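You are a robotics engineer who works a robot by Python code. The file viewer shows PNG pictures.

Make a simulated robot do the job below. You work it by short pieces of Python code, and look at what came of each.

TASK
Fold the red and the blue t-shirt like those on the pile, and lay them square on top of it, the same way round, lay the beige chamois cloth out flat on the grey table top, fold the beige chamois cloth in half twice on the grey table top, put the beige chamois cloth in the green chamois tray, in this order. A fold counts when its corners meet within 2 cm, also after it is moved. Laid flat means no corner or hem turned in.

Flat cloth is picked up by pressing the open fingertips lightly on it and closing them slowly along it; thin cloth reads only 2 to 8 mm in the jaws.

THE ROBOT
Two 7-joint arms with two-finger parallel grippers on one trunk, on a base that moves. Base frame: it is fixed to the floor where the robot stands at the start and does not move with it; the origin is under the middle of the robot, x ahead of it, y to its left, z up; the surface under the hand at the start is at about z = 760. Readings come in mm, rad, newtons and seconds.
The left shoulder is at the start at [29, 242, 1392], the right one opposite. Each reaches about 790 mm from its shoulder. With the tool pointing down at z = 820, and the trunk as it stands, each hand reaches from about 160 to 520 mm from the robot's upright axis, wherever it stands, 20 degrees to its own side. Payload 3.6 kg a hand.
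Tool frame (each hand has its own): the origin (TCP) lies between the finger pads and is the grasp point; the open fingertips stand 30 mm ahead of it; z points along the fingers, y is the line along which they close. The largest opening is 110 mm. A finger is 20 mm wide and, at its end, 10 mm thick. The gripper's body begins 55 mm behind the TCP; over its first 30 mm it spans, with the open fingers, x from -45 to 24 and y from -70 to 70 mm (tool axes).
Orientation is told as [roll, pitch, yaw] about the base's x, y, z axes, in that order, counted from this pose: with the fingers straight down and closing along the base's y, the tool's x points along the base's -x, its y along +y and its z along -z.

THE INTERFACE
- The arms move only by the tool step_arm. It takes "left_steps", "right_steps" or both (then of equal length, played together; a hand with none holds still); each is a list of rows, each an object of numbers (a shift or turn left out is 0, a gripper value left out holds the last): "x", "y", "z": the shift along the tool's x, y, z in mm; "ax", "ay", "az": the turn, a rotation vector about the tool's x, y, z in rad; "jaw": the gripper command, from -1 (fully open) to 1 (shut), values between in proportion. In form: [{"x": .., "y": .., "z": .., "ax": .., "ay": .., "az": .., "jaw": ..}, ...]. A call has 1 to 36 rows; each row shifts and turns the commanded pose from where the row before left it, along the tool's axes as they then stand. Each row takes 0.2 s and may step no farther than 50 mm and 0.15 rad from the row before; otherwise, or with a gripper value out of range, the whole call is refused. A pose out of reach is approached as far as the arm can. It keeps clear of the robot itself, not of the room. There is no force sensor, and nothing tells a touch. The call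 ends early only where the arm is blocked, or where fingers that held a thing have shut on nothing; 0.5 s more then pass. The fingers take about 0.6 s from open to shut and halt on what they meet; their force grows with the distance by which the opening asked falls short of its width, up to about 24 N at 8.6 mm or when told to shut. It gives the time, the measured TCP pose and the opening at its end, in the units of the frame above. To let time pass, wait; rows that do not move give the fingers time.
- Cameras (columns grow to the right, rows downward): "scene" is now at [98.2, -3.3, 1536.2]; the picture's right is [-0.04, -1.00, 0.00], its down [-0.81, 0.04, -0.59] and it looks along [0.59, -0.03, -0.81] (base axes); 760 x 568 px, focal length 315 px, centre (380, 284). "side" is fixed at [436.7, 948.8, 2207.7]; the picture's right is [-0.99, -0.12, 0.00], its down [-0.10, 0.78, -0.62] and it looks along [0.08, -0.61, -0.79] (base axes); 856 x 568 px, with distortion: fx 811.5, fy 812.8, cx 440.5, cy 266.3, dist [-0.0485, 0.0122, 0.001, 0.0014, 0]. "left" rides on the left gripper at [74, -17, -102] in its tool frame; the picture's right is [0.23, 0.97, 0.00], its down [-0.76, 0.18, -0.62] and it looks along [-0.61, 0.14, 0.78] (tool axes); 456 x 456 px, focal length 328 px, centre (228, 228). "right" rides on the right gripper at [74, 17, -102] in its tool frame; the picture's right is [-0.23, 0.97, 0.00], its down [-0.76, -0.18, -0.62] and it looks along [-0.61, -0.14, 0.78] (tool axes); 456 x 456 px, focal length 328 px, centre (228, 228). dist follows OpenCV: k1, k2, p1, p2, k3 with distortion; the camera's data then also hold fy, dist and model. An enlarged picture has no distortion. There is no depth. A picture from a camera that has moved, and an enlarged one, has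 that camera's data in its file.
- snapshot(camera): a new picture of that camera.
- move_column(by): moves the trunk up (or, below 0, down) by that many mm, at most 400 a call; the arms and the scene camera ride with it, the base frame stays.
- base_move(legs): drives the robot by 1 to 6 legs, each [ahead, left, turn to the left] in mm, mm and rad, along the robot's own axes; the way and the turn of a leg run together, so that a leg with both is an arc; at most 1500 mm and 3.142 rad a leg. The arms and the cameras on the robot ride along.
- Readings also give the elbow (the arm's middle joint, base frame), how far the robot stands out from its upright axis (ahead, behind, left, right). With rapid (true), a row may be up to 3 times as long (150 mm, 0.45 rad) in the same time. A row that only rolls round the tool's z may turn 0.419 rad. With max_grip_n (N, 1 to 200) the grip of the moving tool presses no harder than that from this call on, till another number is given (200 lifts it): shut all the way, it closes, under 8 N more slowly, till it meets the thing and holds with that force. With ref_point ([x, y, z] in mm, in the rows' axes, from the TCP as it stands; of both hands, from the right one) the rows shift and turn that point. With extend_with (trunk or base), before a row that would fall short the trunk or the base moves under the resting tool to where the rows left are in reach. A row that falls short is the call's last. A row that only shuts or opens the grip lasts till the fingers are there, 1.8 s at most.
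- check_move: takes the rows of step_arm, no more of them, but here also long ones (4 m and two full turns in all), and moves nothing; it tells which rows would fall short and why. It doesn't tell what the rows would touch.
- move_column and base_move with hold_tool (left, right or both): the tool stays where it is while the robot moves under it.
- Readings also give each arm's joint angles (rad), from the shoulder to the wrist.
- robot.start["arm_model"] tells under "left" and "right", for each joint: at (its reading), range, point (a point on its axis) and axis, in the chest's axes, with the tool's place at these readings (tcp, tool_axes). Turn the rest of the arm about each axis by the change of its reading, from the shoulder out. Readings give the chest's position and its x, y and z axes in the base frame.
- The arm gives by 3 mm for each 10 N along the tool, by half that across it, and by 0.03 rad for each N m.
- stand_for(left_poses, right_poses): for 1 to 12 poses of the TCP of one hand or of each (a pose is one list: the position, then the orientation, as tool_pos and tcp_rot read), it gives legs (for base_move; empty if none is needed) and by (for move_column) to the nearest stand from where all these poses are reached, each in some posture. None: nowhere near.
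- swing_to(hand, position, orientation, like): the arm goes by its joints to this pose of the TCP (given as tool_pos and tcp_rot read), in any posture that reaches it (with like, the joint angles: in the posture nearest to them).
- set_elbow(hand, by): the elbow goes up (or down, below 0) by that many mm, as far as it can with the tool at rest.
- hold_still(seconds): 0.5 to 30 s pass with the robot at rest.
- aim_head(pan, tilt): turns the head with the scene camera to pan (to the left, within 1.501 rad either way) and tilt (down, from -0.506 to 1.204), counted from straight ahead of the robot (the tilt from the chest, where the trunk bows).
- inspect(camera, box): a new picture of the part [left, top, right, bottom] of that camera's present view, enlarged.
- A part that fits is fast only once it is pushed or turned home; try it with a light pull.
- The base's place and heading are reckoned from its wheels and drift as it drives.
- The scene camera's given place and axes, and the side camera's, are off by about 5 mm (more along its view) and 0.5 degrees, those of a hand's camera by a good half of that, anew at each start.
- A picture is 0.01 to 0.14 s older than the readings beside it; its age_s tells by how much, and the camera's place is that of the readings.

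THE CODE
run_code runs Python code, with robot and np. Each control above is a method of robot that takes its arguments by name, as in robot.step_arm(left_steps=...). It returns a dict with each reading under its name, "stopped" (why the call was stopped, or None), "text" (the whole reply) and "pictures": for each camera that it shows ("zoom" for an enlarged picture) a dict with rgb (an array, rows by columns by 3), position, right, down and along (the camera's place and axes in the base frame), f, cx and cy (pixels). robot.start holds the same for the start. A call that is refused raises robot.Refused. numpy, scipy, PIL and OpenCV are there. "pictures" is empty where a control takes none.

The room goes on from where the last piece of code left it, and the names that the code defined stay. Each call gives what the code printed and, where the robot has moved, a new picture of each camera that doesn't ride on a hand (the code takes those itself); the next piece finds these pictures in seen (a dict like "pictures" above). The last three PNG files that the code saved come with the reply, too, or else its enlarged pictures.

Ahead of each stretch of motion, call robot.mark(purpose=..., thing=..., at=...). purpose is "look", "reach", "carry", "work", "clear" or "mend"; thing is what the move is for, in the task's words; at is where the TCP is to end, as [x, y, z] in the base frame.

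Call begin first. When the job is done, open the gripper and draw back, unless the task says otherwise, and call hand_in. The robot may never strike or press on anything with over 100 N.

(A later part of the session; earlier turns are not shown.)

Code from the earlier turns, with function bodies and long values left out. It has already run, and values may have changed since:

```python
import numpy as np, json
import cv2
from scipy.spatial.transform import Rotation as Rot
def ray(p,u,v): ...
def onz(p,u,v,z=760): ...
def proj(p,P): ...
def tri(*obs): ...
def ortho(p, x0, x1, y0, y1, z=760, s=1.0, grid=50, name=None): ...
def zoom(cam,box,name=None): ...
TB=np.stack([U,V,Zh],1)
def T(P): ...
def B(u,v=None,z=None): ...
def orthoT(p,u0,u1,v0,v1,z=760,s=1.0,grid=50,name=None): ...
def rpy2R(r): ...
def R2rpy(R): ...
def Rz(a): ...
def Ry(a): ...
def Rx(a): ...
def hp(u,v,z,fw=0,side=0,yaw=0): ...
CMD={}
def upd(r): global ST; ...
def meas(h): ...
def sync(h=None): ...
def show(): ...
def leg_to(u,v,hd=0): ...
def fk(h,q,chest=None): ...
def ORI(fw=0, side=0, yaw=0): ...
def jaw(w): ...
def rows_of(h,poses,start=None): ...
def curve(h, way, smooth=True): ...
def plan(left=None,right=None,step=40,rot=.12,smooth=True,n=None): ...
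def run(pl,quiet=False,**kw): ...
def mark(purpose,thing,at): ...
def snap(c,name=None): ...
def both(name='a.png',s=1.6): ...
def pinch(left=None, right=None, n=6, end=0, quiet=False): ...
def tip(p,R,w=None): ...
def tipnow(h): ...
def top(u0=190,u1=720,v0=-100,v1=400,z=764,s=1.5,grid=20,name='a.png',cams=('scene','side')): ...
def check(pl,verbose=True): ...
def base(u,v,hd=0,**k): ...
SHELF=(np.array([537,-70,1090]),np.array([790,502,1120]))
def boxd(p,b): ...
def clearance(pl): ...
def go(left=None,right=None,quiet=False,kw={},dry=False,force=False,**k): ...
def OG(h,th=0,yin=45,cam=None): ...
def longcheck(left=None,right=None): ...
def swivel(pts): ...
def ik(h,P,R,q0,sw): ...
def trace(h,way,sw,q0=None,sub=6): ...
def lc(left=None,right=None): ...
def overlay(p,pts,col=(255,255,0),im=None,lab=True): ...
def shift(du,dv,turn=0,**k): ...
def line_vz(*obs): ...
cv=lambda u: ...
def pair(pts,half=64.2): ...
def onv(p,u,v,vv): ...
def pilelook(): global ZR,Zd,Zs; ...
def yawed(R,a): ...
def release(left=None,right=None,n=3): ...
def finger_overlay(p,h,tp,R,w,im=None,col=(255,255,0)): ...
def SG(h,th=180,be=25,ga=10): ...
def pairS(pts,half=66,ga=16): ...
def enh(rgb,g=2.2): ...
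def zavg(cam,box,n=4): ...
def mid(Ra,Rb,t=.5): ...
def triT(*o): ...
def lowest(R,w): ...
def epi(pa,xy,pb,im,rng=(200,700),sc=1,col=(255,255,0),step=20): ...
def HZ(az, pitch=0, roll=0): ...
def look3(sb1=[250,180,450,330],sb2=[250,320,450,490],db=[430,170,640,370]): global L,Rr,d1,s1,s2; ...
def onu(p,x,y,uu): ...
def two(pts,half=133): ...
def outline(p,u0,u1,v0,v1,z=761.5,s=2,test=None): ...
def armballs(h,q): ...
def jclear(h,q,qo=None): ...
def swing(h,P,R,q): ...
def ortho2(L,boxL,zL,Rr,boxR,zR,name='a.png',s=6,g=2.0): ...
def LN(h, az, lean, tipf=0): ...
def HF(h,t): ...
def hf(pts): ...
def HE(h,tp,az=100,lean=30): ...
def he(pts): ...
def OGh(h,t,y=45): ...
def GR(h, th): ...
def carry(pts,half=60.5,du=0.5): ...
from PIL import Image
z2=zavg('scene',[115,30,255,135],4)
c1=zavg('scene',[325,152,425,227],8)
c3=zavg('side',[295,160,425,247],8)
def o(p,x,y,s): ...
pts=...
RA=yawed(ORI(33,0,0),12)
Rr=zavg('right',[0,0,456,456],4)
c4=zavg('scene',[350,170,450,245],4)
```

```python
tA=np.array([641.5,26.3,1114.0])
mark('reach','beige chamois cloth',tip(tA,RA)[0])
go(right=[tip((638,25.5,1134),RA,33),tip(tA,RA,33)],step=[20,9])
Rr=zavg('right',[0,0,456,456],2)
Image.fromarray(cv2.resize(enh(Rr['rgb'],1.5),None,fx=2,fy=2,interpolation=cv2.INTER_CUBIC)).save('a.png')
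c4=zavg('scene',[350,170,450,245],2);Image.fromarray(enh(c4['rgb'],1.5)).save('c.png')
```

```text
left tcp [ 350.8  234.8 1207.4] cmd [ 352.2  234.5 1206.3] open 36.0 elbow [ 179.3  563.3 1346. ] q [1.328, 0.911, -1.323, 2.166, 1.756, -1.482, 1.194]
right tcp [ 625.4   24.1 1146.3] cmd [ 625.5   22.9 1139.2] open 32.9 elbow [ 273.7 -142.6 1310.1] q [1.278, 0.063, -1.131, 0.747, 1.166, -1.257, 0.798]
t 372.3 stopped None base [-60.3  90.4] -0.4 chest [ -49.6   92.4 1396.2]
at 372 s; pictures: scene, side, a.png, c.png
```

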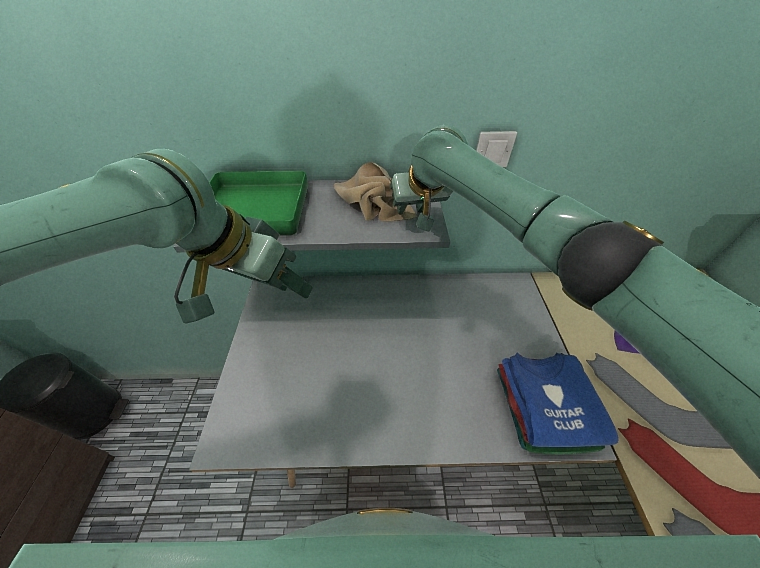

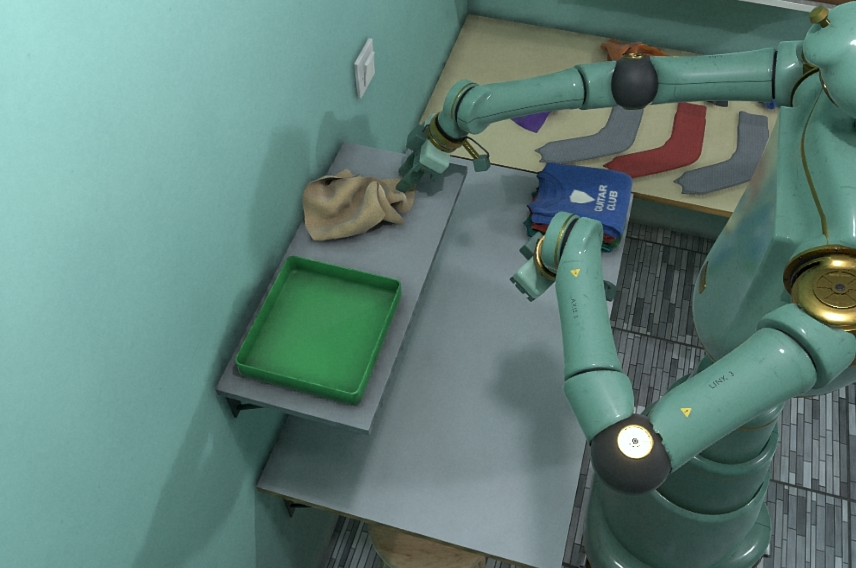

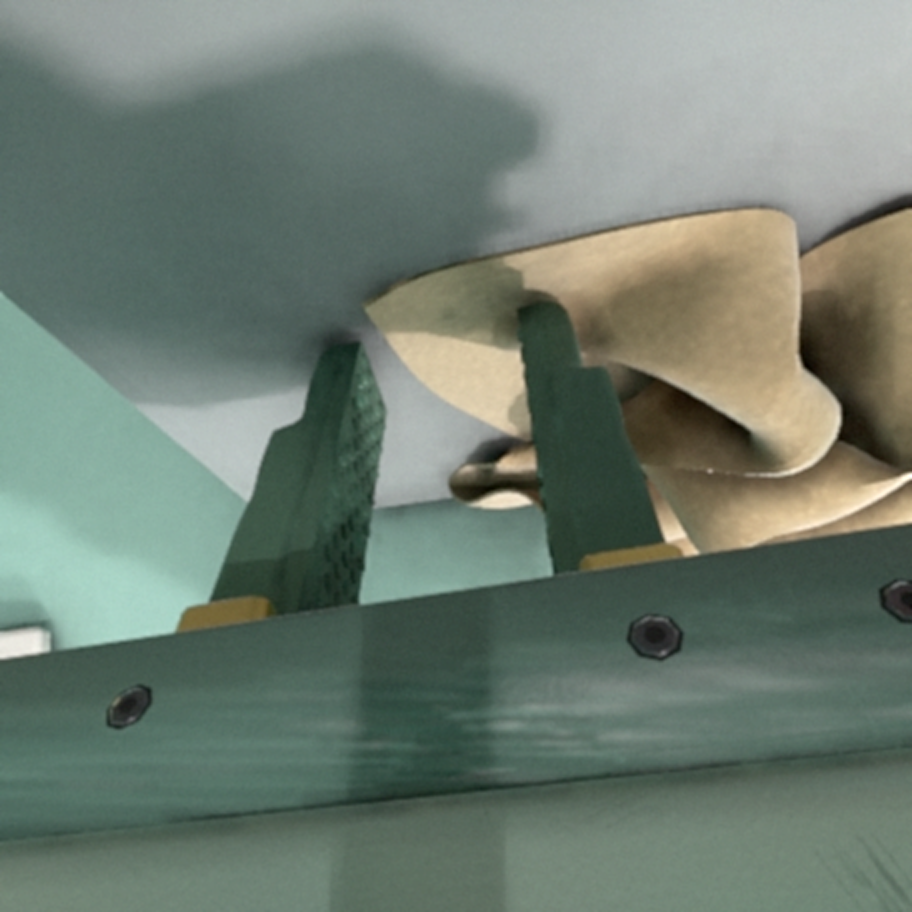

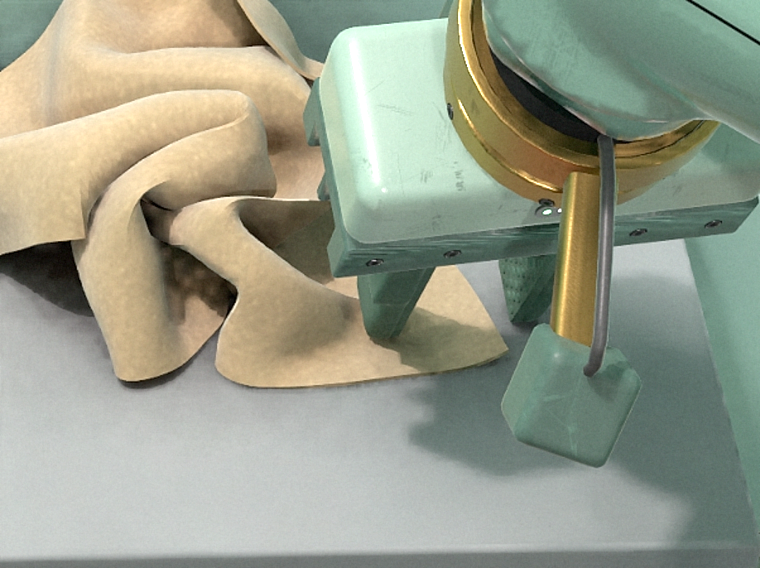

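```python
yA=RA[:,1]@TB
t0=tA+[0,0,5.0]
mark('work','beige chamois cloth',tip(t0+15*yA,RA)[0])
p0=B(tip(t0,RA)[0]);p1=B(tip(t0+15*yA,RA)[0]);n=6
run({'right':[(p0,RA,33)]+[(p0+(p1-p0)*(i+1)/n,RA,33-33*(i+1)/n) for i in range(n)]+[(p1,RA,0)]*2})
Rr=zavg('right',[0,0,456,456],2)
Image.fromarray(cv2.resize(enh(Rr['rgb'],1.5),None,fx=2,fy=2,interpolation=cv2.INTER_CUBIC)).save('a.png')
c4=zavg('scene',[350,170,450,245],2);Image.fromarray(enh(c4['rgb'],1.5)).save('c.png')
```

```text
left tcp [ 351.9  235.1 1207.2] cmd [ 352.2  234.5 1206.3] open 36.0 elbow [ 179.3  563.3 1346. ] q [1.33, 0.911, -1.323, 2.166, 1.758, -1.484, 1.194]
right tcp [ 623.3   38.3 1146.9] cmd [ 622.4   37.6 1144.2] open 2.4 elbow [ 273.  -131.5 1311. ] q [1.283, 0.03, -1.134, 0.731, 1.154, -1.274, 0.829]
t 374.1 stopped None base [-60.3  90.4] -0.4 chest [ -48.    92.6 1395.9]
at 374 s; pictures: scene, side, a.png, c.png
```

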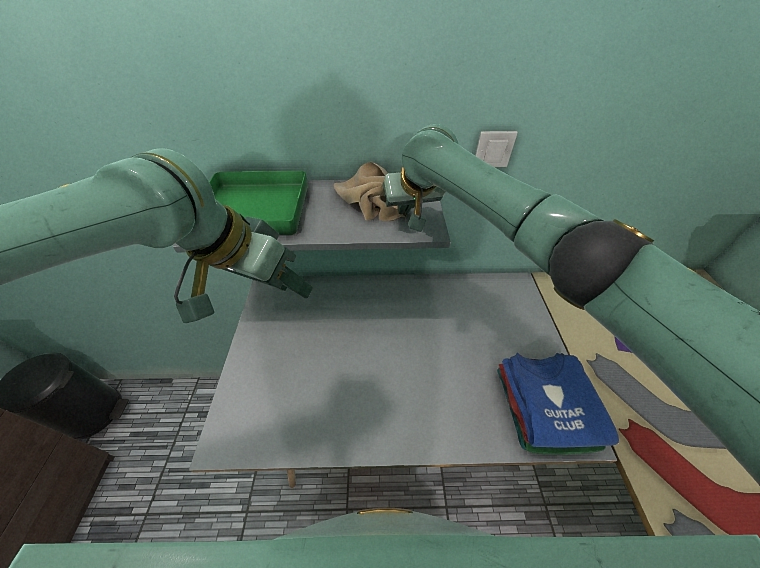

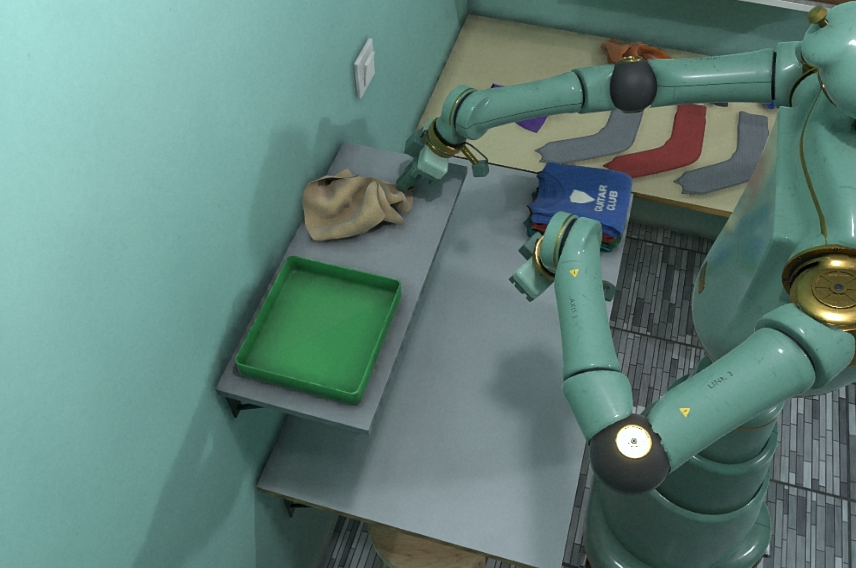

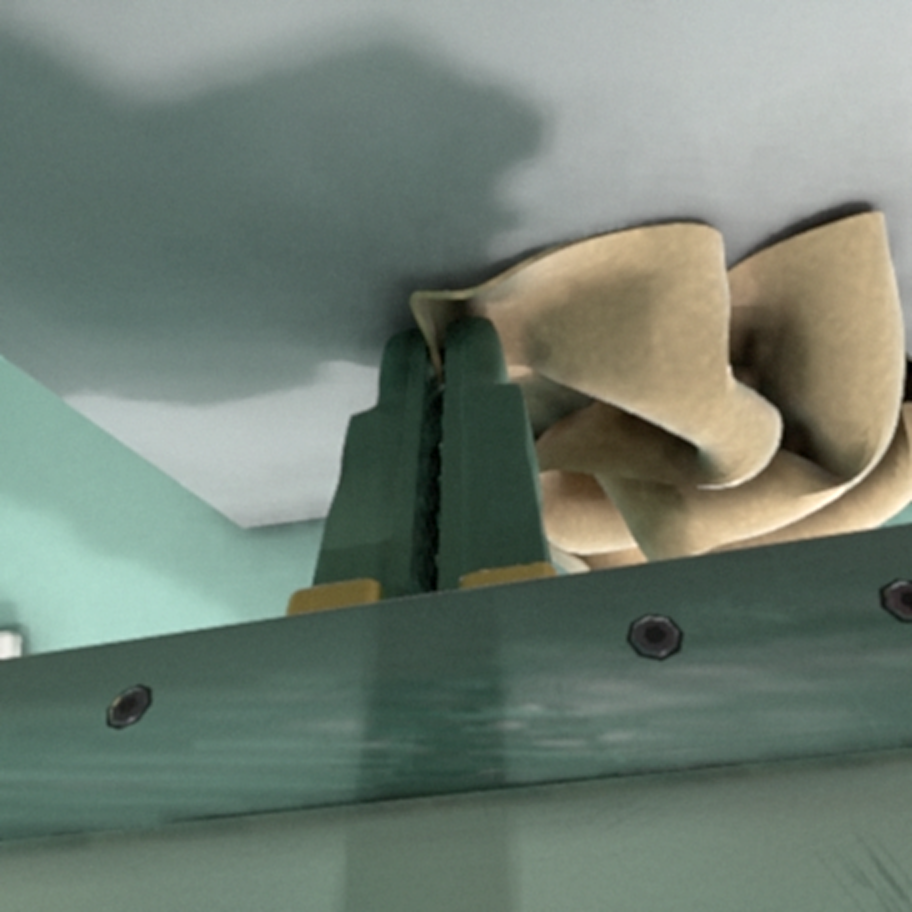

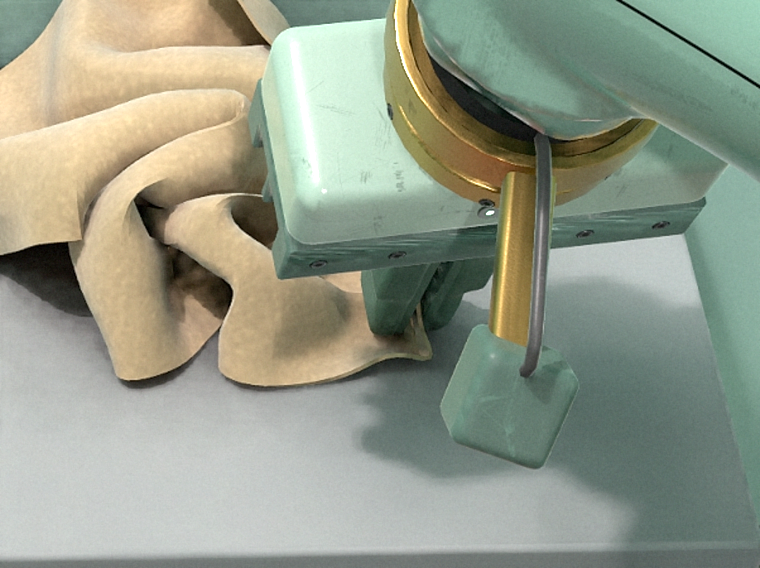

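```python
RH=yawed(ORI(38,0,0),75)
RLw=HZ(-45,-20,0)
R0l=CMD['left'][1]
way_r=[tip((625,38,1175),RA,0),tip((560,20,1270),yawed(ORI(36,0,0),35),0),tip((470,5,1325),yawed(ORI(38,0,0),62),0),tip((400,0,1340),RH,0)]
way_l=[tip((355,224,1175),mid(R0l,RLw,.08),40),tip((335,225,1140),mid(R0l,RLw,.4),44),tip((315,220,1105),mid(R0l,RLw,.75),48),tip((305,215,1085),RLw,50)]
mark('carry','beige chamois cloth',way_r[-1][0])
go(left=way_l,right=way_r,step=[22,35,32,22])
c5=zavg('scene',[300,130,560,400],2)
Image.fromarray(cv2.resize(enh(c5['rgb'],1.5),None,fx=1.5,fy=1.5,interpolation=cv2.INTER_CUBIC)).save('a.png')
L,Rr=both('b.png')
```

```text
left tcp [ 284.8  235.4 1096.3] cmd [ 285.1  234.9 1095.3] open 51.1 elbow [  16.5  602.4 1238.9] q [0.215, 1.105, -1.014, 2.297, -0.262, -0.407, 1.243]
right tcp [ 394.6  -17.6 1364.8] cmd [ 395.2  -17.8 1363.6] open 2.4 elbow [ 225.1 -329.9 1355.1] q [1.367, 0.686, -0.859, 1.845, 2.243, -1.82, 0.387]
t 377.4 stopped None base [-60.3  90.4] -0.4 chest [ -48.2   92.4 1395.3]
at 378 s; pictures: scene, side, a.png, b.png
```

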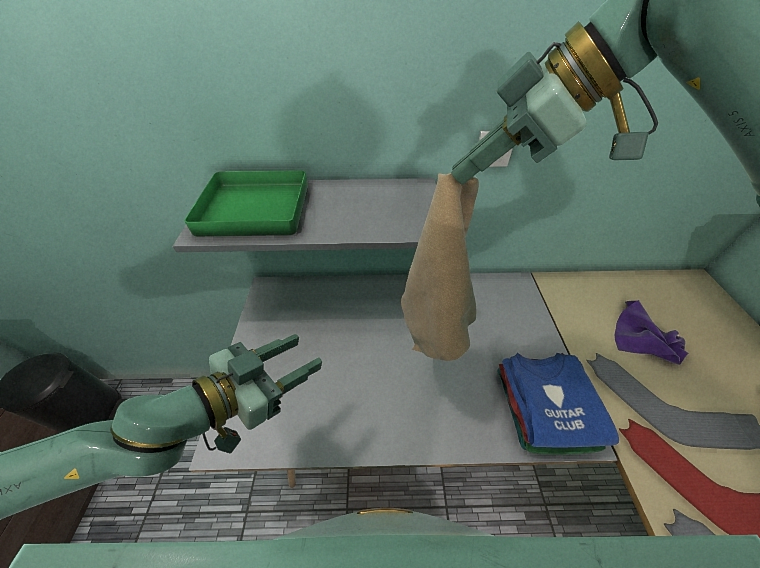

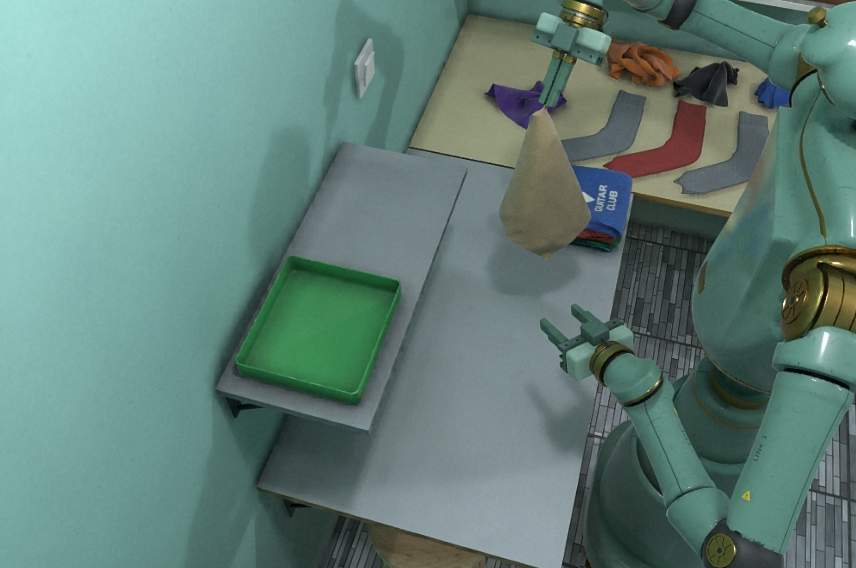

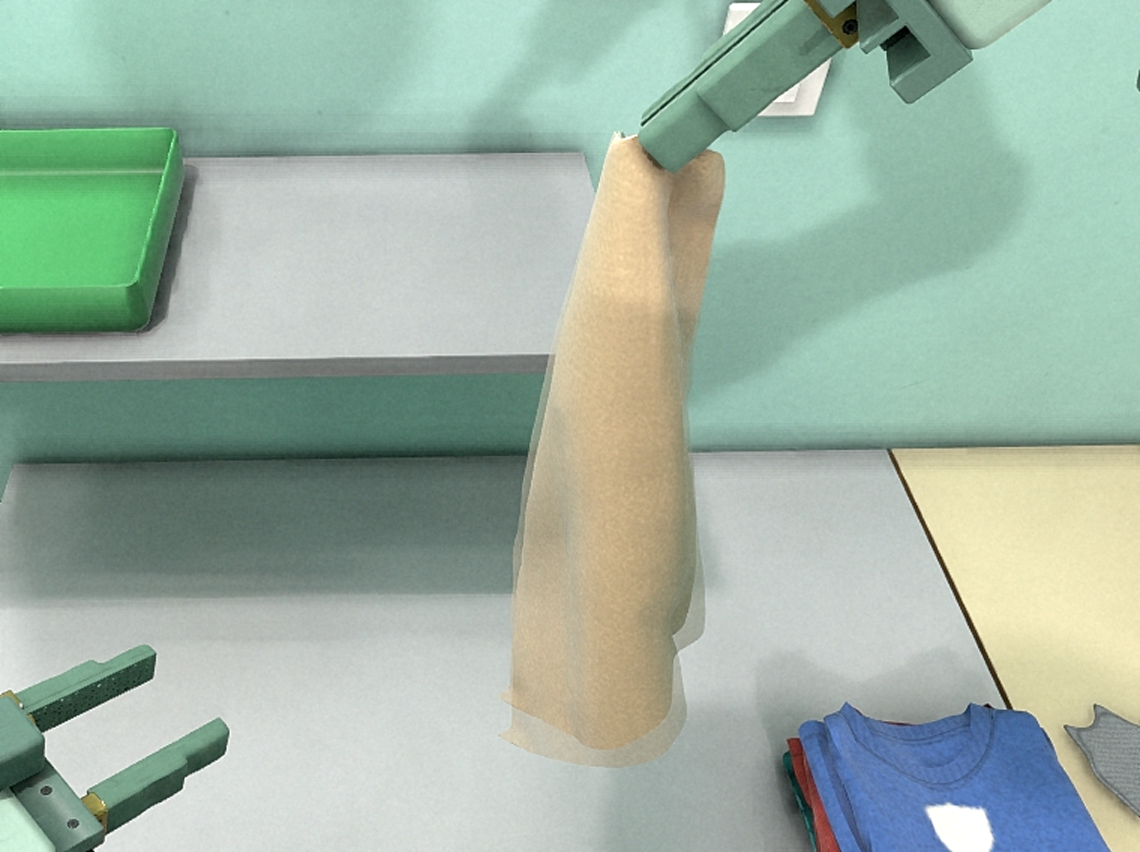

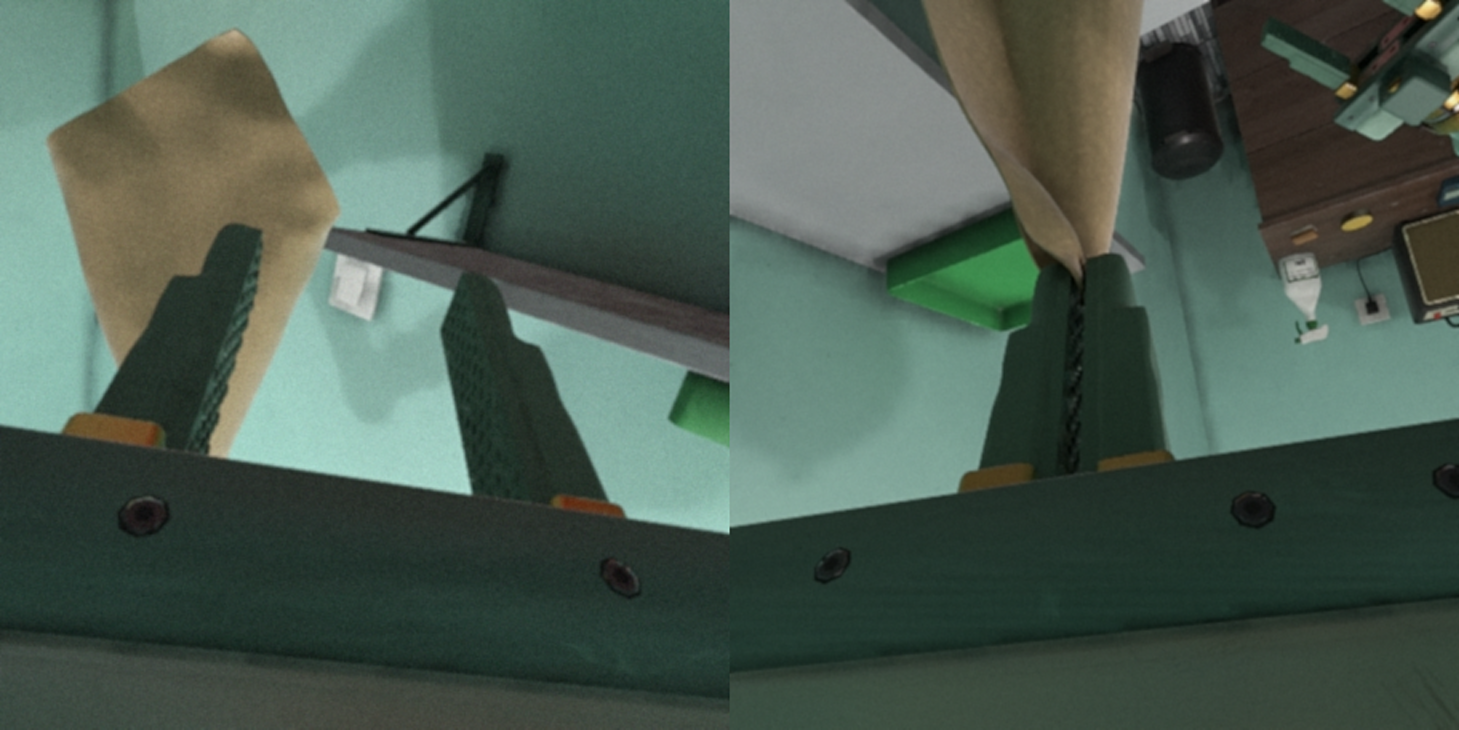

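```python
import time
time.sleep(2.5)
c5=zoom('scene',[350,160,530,380]);d5=zoom('side',[460,95,640,275]);L=snap('left');Rr=snap('right')
Image.fromarray(np.hstack([cv2.resize(enh(c5['rgb'],1.5),(650,794)),cv2.resize(enh(d5['rgb'],1.5),(794,794))])).save('a.png')
Image.fromarray(cv2.resize(np.hstack([enh(L['rgb'],1.4),enh(Rr['rgb'],1.6)]),None,fx=1.6,fy=1.6,interpolation=cv2.INTER_CUBIC)).save('b.png')
print(c5['rgb'].shape,d5['rgb'].shape)
am=robot.start['arm_model'];print(np.round(am['left']['range'],2).tolist())
```

```text
(568, 760, 3) (569, 856, 3)
[[-1.15, 2.97], [-0.4, 2.57], [-2.57, 2.57], [0.03, 2.51], [-2.86, 2.86], [-2.86, 2.86], [-3.0, 3.0]]
at 382 s; pictures: a.png, b.png
```

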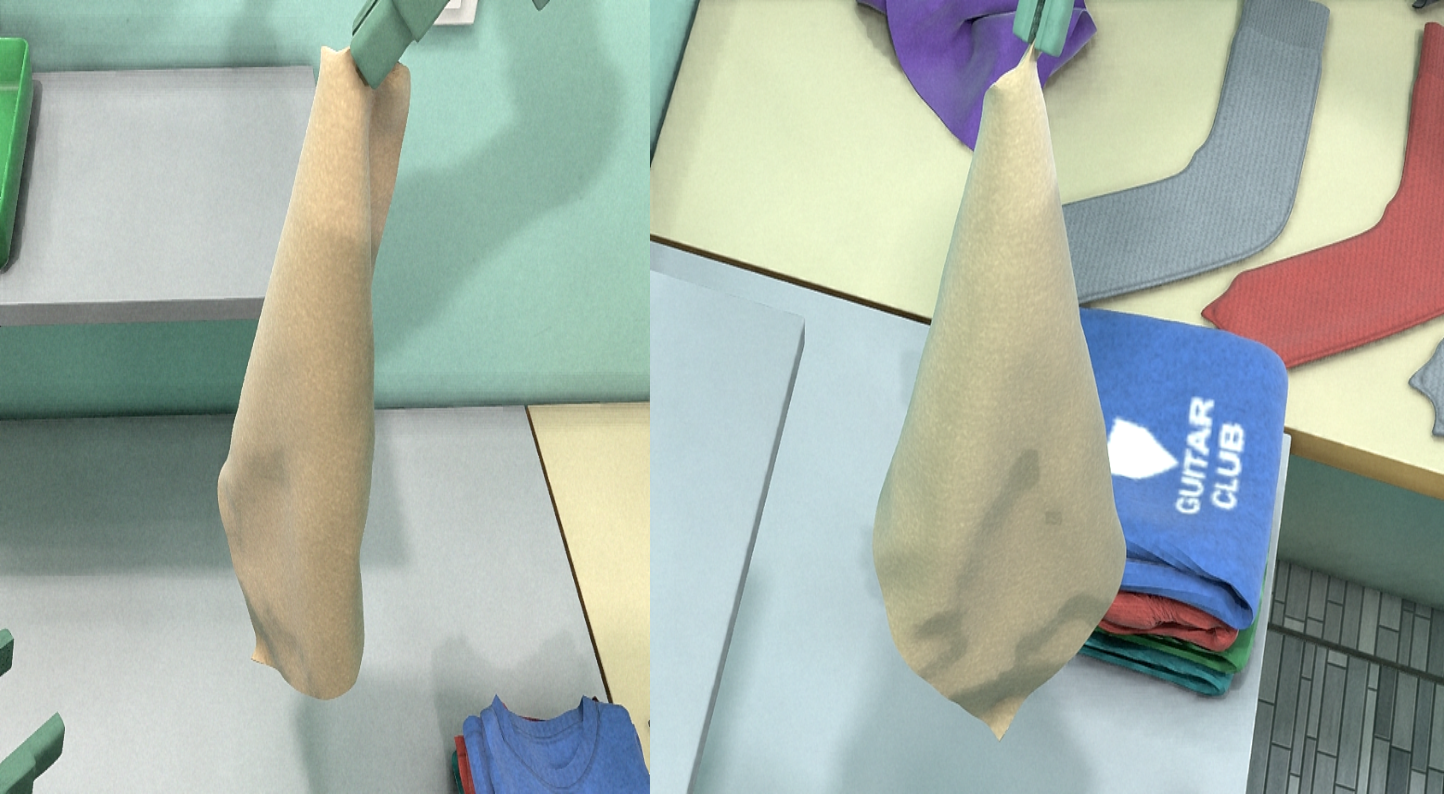

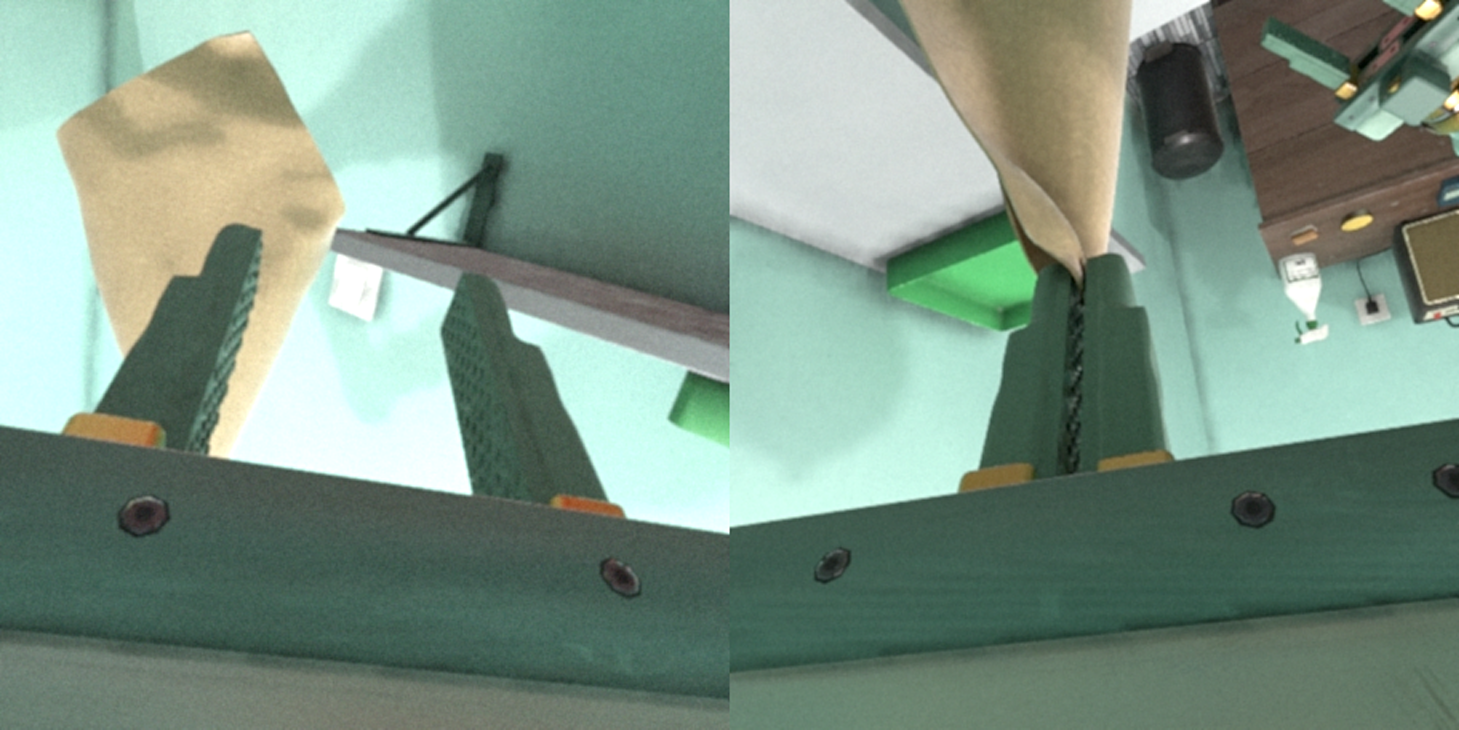

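```python
RH2=yawed(ORI(38,0,0),-15)
mark('work','beige chamois cloth',tip((415,0,1340),RH2)[0])
go(right=[tip((403,0,1340),yawed(ORI(38,0,0),60),0),tip((412,0,1340),yawed(ORI(38,0,0),0),0),tip((415,0,1340),RH2,0)],n=14)
time.sleep(2.0)
def look4(sb=[340,160,540,380],db=[450,95,640,285]):
    global c5,d5,L,Rr
    c5=zoom('scene',sb);L=snap('left');d5=zoom('side',db);Rr=snap('right')
    Image.fromarray(cv2.resize(enh(c5['rgb'],1.5),None,fx=1.6,fy=1.6,interpolation=cv2.INTER_CUBIC)).save('a.png')
    Image.fromarray(cv2.resize(enh(L['rgb'],1.3),None,fx=2,fy=2,interpolation=cv2.INTER_CUBIC)).save('b.png')
    Image.fromarray(enh(d5['rgb'],1.5)).save('c.png')
look4()
```

```text
left tcp [ 285.3  235.4 1096. ] cmd [ 285.1  234.9 1095.3] open 51.1 elbow [  16.7  601.4 1238. ] q [0.215, 1.103, -1.014, 2.297, -0.262, -0.408, 1.241]
right tcp [ 396.9    5.2 1364.4] cmd [ 397.2    4.8 1363.6] open 2.4 elbow [ 251.1 -253.2 1494. ] q [1.936, 0.431, -1.543, 1.972, 2.025, -2.168, 2.503]
t 385.2 stopped None base [-60.3  90.4] -0.4 chest [ -47.9   92.7 1395.4]
at 388 s; pictures: scene, side, a.png, b.png, c.png
```

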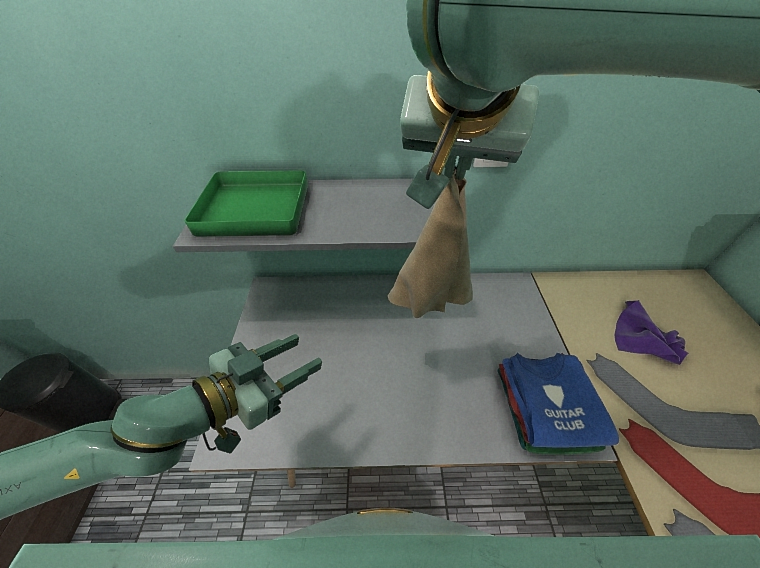

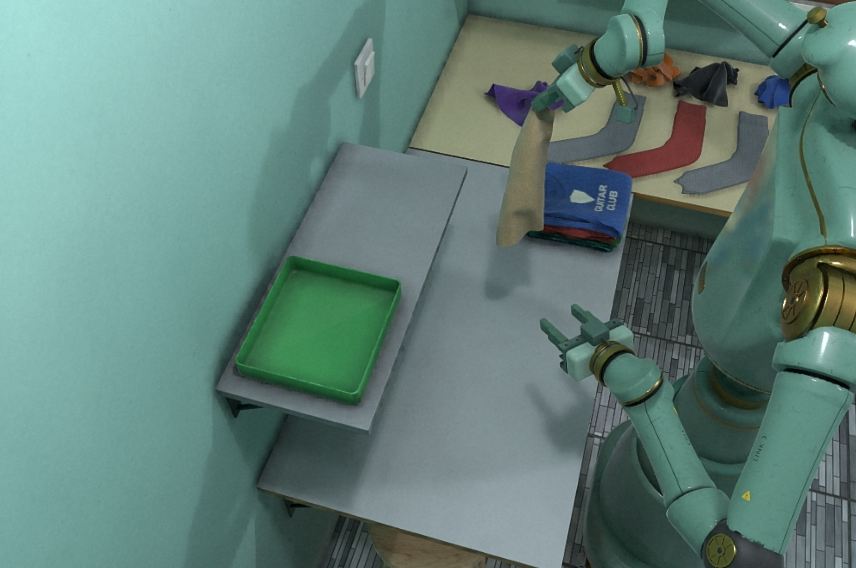

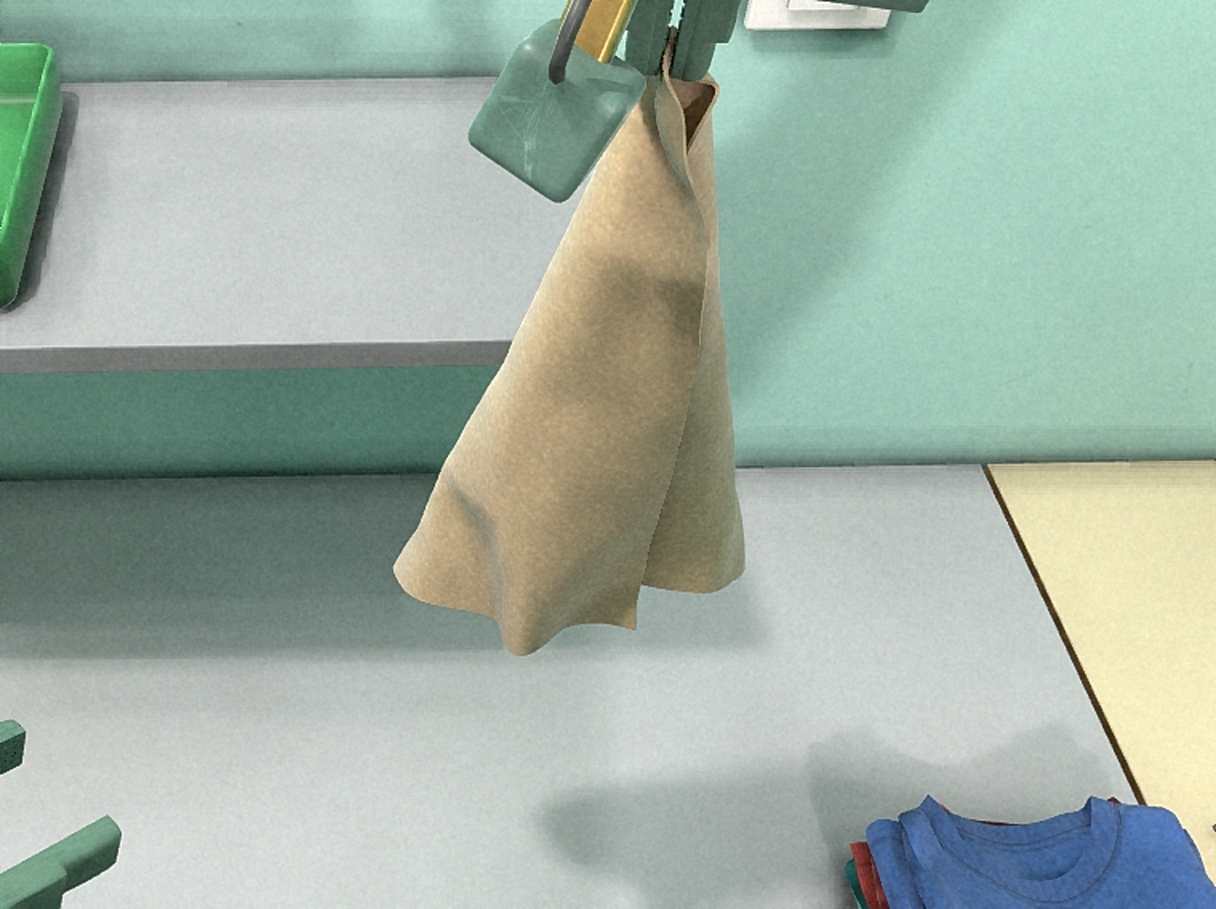

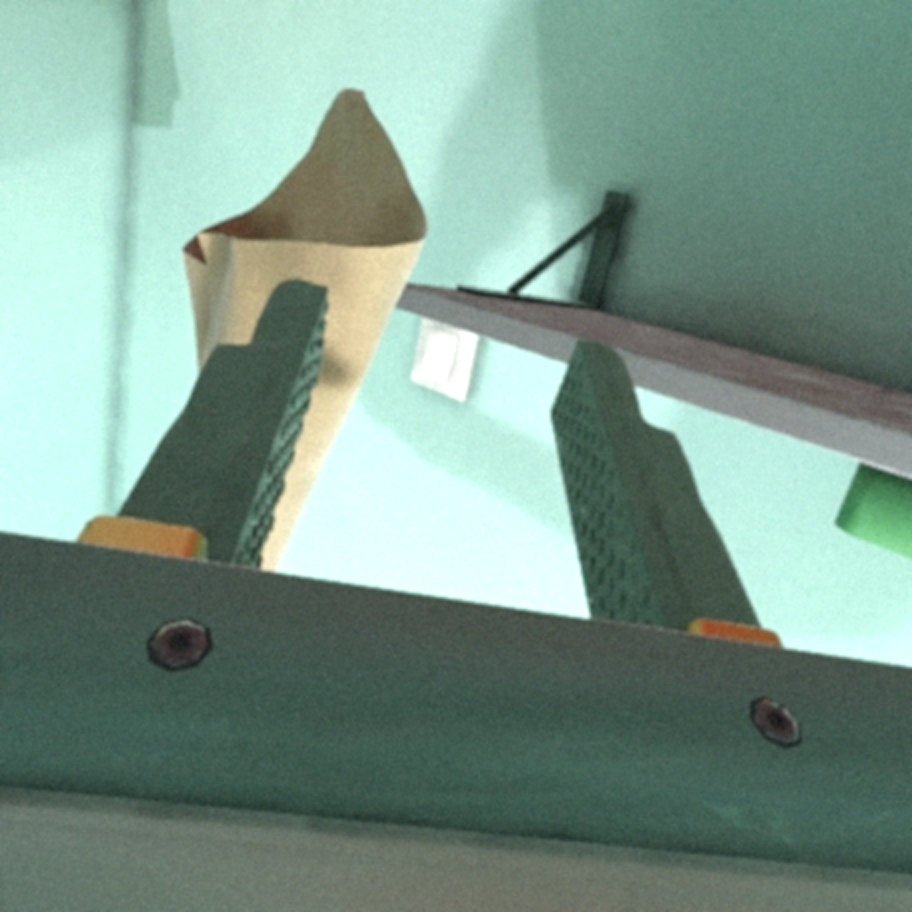

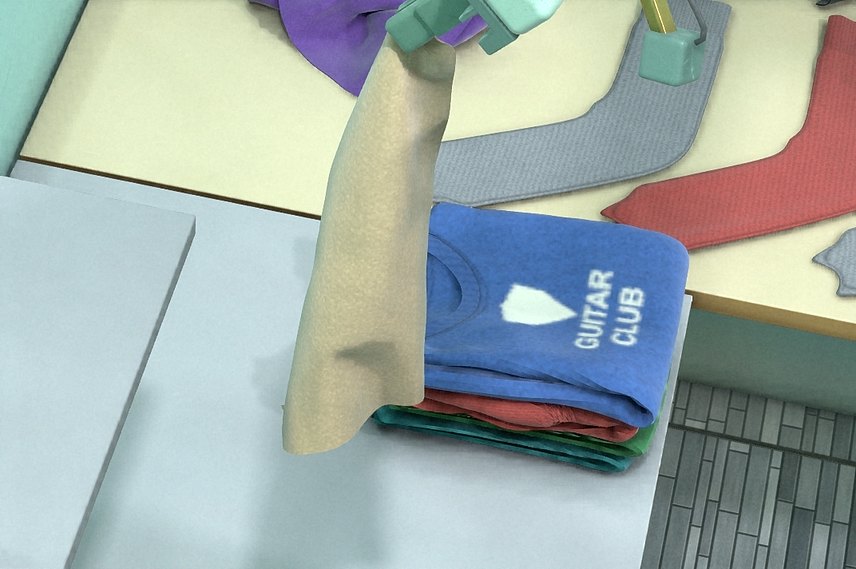

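```python
time.sleep(2.5)
c5=zoom('scene',[375,245,495,335]);Lz=zoom('left',[75,30,235,190]);d5=zoom('side',[480,180,590,260])
c6=zoom('scene',[375,245,495,335])
print(np.abs(c5['rgb'].astype(int)-c6['rgb']).mean())
Image.fromarray(cv2.resize(enh(c5['rgb'],1.5),None,fx=1.5,fy=1.5,interpolation=cv2.INTER_CUBIC)).save('a.png')
Image.fromarray(cv2.resize(enh(Lz['rgb'],1.3),None,fx=2,fy=2,interpolation=cv2.INTER_CUBIC)).save('b.png')
Image.fromarray(enh(d5['rgb'],1.5)).save('c.png')
print(T(Lz['position']))
```

```text
2.4011652149740548
[ 186.9  308.7 1062.1]
at 388 s; pictures: a.png, b.png, c.png
```

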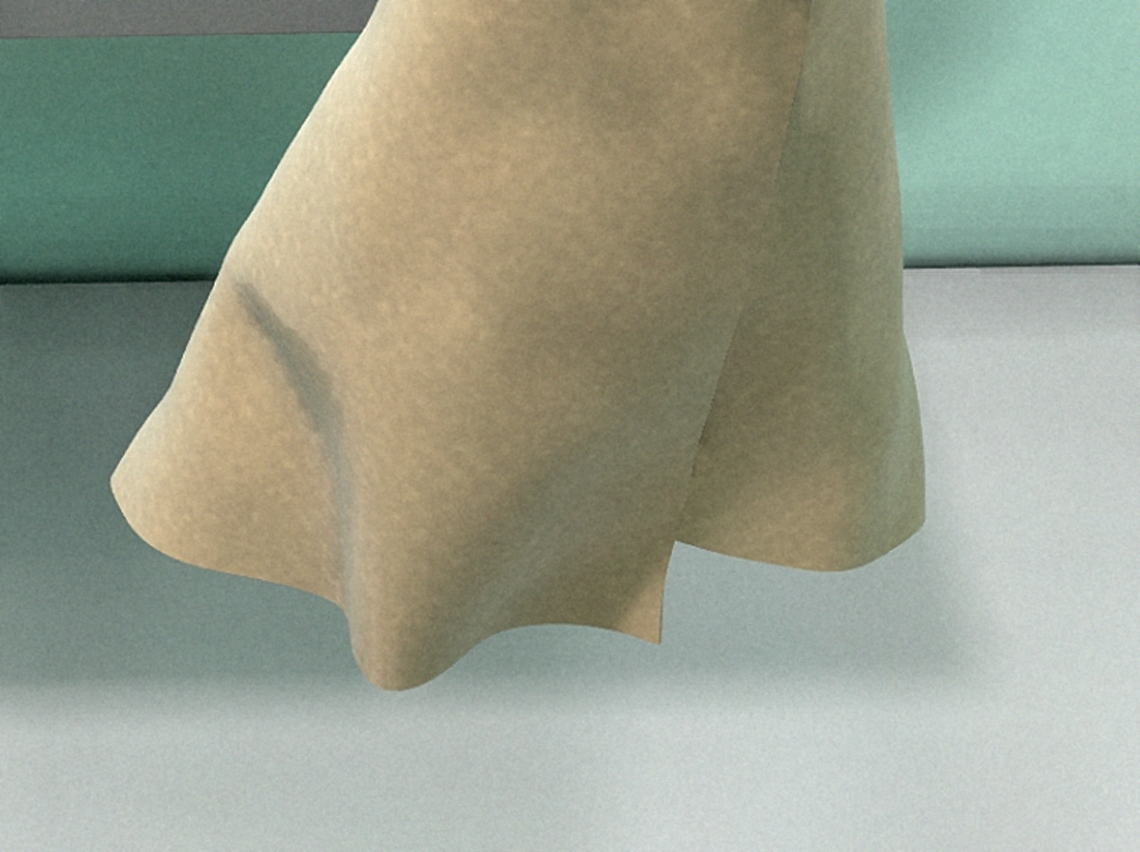

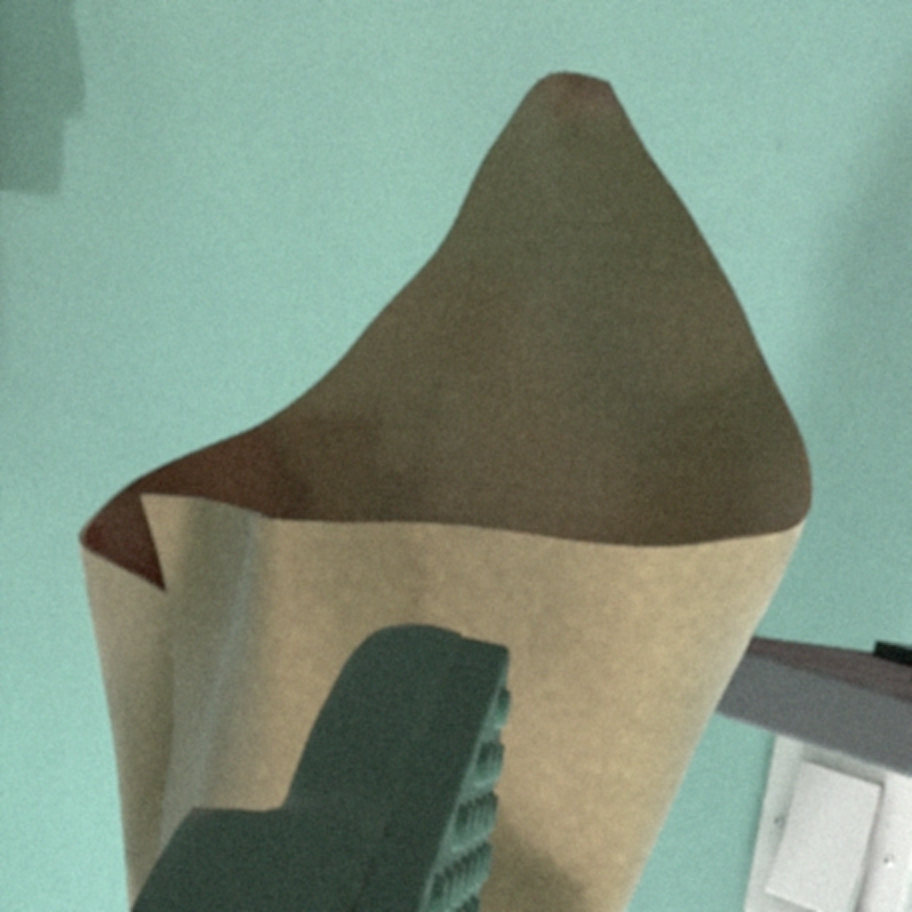

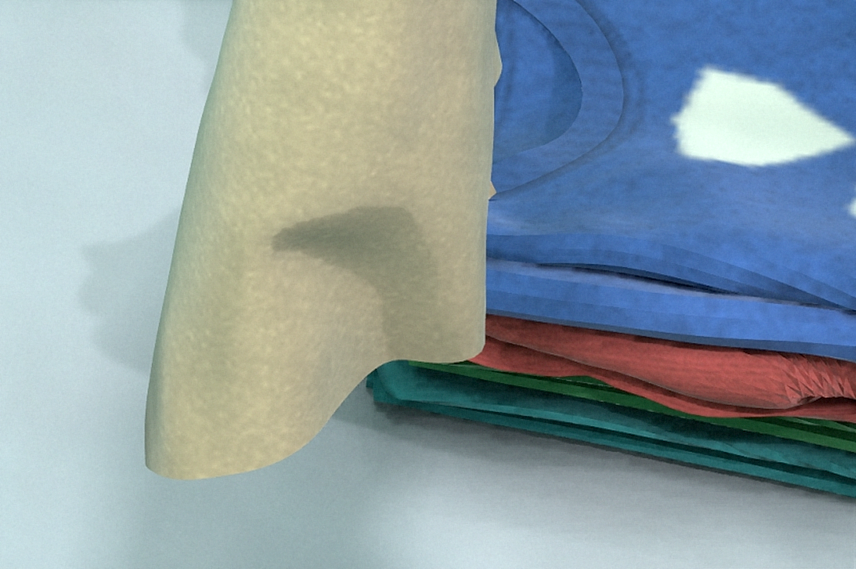

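```python
print('B',triT(o(c5,660,643,1.5),o(Lz,141,494,2)))
def curve_match(p1,pts1,p2,poly2):
    # for each point in p1 find best match along polyline in p2
    P=np.array(poly2,float);dense=np.vstack([np.linspace(P[i],P[i+1],40) for i in range(len(P)-1)])
    for q in pts1:
        res=[triT((p1,*q),(p2,*d)) for d in dense];e=np.array([r[1][0] for r in res])
        Pm=np.array([r[0] for r in res]);
        loc=[i for i in range(len(e)) if e[i]<1.0 and e[i]<=e[max(i-3,0):i+4].min()]
        out=[]
        for i in loc:
            if not out or np.linalg.norm(Pm[i]-out[-1])>6: out.append(Pm[i])
        print(np.round(q),[x.tolist() for x in out] or ('best',Pm[e.argmin()],e.min()))
polyB=np.array([(141,494),(195,497),(270,518),(430,522),(560,540),(660,546),(760,536),(800,524),(811,495)])/2
curve_match(c5,np.array([(660,643),(610,628),(550,624),(490,637),(440,675),(395,690),(355,660),(340,600),(260,578),(170,555),(112,485)])/1.5,Lz,polyB)
polyC=np.array([(165,590),(82,545),(85,530),(135,482),(260,425),(330,372),(440,250),(485,160),(540,80),(608,82)])/2
print('C flap')
curve_match(c5,np.array([(680,542),(760,562),(830,571),(880,555),(924,522)])/1.5,Lz,polyC)
print('A-B edge')
curve_match(c5,np.array([(664,590),(676,540),(700,440),(740,310)])/1.5,Lz,np.array([(141,494),(165,590),(170,680),(165,830)])/2)
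for z in (0,1,2): print('D',T(onu(Lz,304,41,430+z*20)))
print(tipnow('right'))
```

```text
B (array([ 379.2,  -24.7, 1085.5]), [2.2, 2.2])
[440. 429.] [[382.9, -24.4, 1083.8]]
[407. 419.] [[386.8, -15.4, 1083.2]]
[367. 416.] [[387.8, -4.0, 1083.2]]
[327. 425.] [[385.2, 7.7, 1082.4]]
[293. 450.] [[376.8, 18.0, 1081.8]]
[263. 460.] [[374.0, 26.8, 1080.9]]
[237. 440.] [[382.6, 33.6, 1078.8]]
[227. 400.] [[398.2, 35.3, 1077.0]]
[173. 385.] [[404.6, 50.5, 1075.6]]
[113. 370.] [[412.4, 68.1, 1073.0]]
[ 75. 323.] [[437.5, 79.3, 1064.6], [441.0, 78.9, 1059.6]]
C flap
[453. 361.] [[450.9, -46.8, 1027.6], [485.0, -58.3, 984.5]]
[507. 375.] [[388.9, -41.3, 1101.3], [412.4, -50.5, 1070.8]]
[553. 381.] [[388.0, -54.6, 1099.8], [401.9, -60.7, 1081.3]]
[587. 370.] [[391.6, -64.5, 1100.1], [404.1, -70.4, 1083.7]]
[616. 348.] [[398.3, -73.9, 1101.6], [413.1, -81.0, 1082.7]]
A-B edge
[443. 393.] [[382.1, -22.3, 1101.5]]
[451. 360.] [[384.5, -23.0, 1113.4]]
[467. 293.] [[387.2, -23.6, 1139.0]]
[493. 207.] ('best', array([ 399.5,  -33.5, 1152.7]), np.float64(5.8))
D [421.7  87.  998.7]
D [445.   66.8 993.4]
D [468.3  46.5 988.2]
[ 415.    0. 1340.]
at 388 s; pictures: none, as the robot has not moved
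```

```python
def UP(e,f):
    e,f=np.radians([e,f]);z=np.array([np.sin(f),-np.cos(f)*np.cos(e),np.cos(f)*np.sin(e)]);x=np.array([0,-np.sin(e),-np.cos(e)])
    return TB@np.stack([x,np.cross(z,x),z],1)
RG=UP(50,27);zG=RG[:,2]@TB;print(RG.T@TB)
mark('reach','beige chamois cloth',tip((387,-12,1097),RG)[0])
r=upd(robot.move_column(by=-110,hold_tool='right'));print(r['stopped']);sync('left');show()
tG=np.array([387,-12,1097.])
RF=SG('left',180,40,5)
wl=[tip(tG-70*zG,RG),tip(tG,RG),tip((345,60,1110),mid(RG,RF,.3)),tip((380,170,1110),mid(RG,RF,.7)),tip((440,225,1100),RF),tip((470,225,1030),RF),tip((240,225,772),SG('left',180,55,15))]
print(lc(left=wl))
print(np.degrees(Rot.from_matrix(RG.T@RF).magnitude()))
```

```text
[[ 7.41607344e-18 -7.66044443e-01 -6.42787610e-01]
 [ 8.91006524e-01  2.91819468e-01 -3.47776900e-01]
 [ 4.53990500e-01 -5.72727954e-01  6.82550597e-01]]
None
left tcp [285.3 235.2 986.2] cmd [285.3 235.2 986.2] open 51.1 elbow [ -12.6  589.  1101.9] q [-0.056, 1.012, -0.686, 2.337, 0.079, -0.379, 0.763]
right tcp [ 397.     4.9 1365.4] cmd [ 397.2    4.8 1363.6] open 2.4 elbow [ 236.5 -244.1 1451.9] q [2.231, 0.4, -1.478, 1.812, 2.328, -2.274, 2.44]
t 390.2 stopped None base [-60.3  90.4] -0.4 chest [ -30.8   92.4 1286. ]
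every row is in reach
107.32407958555297
at 390 s; pictures: scene, side
```

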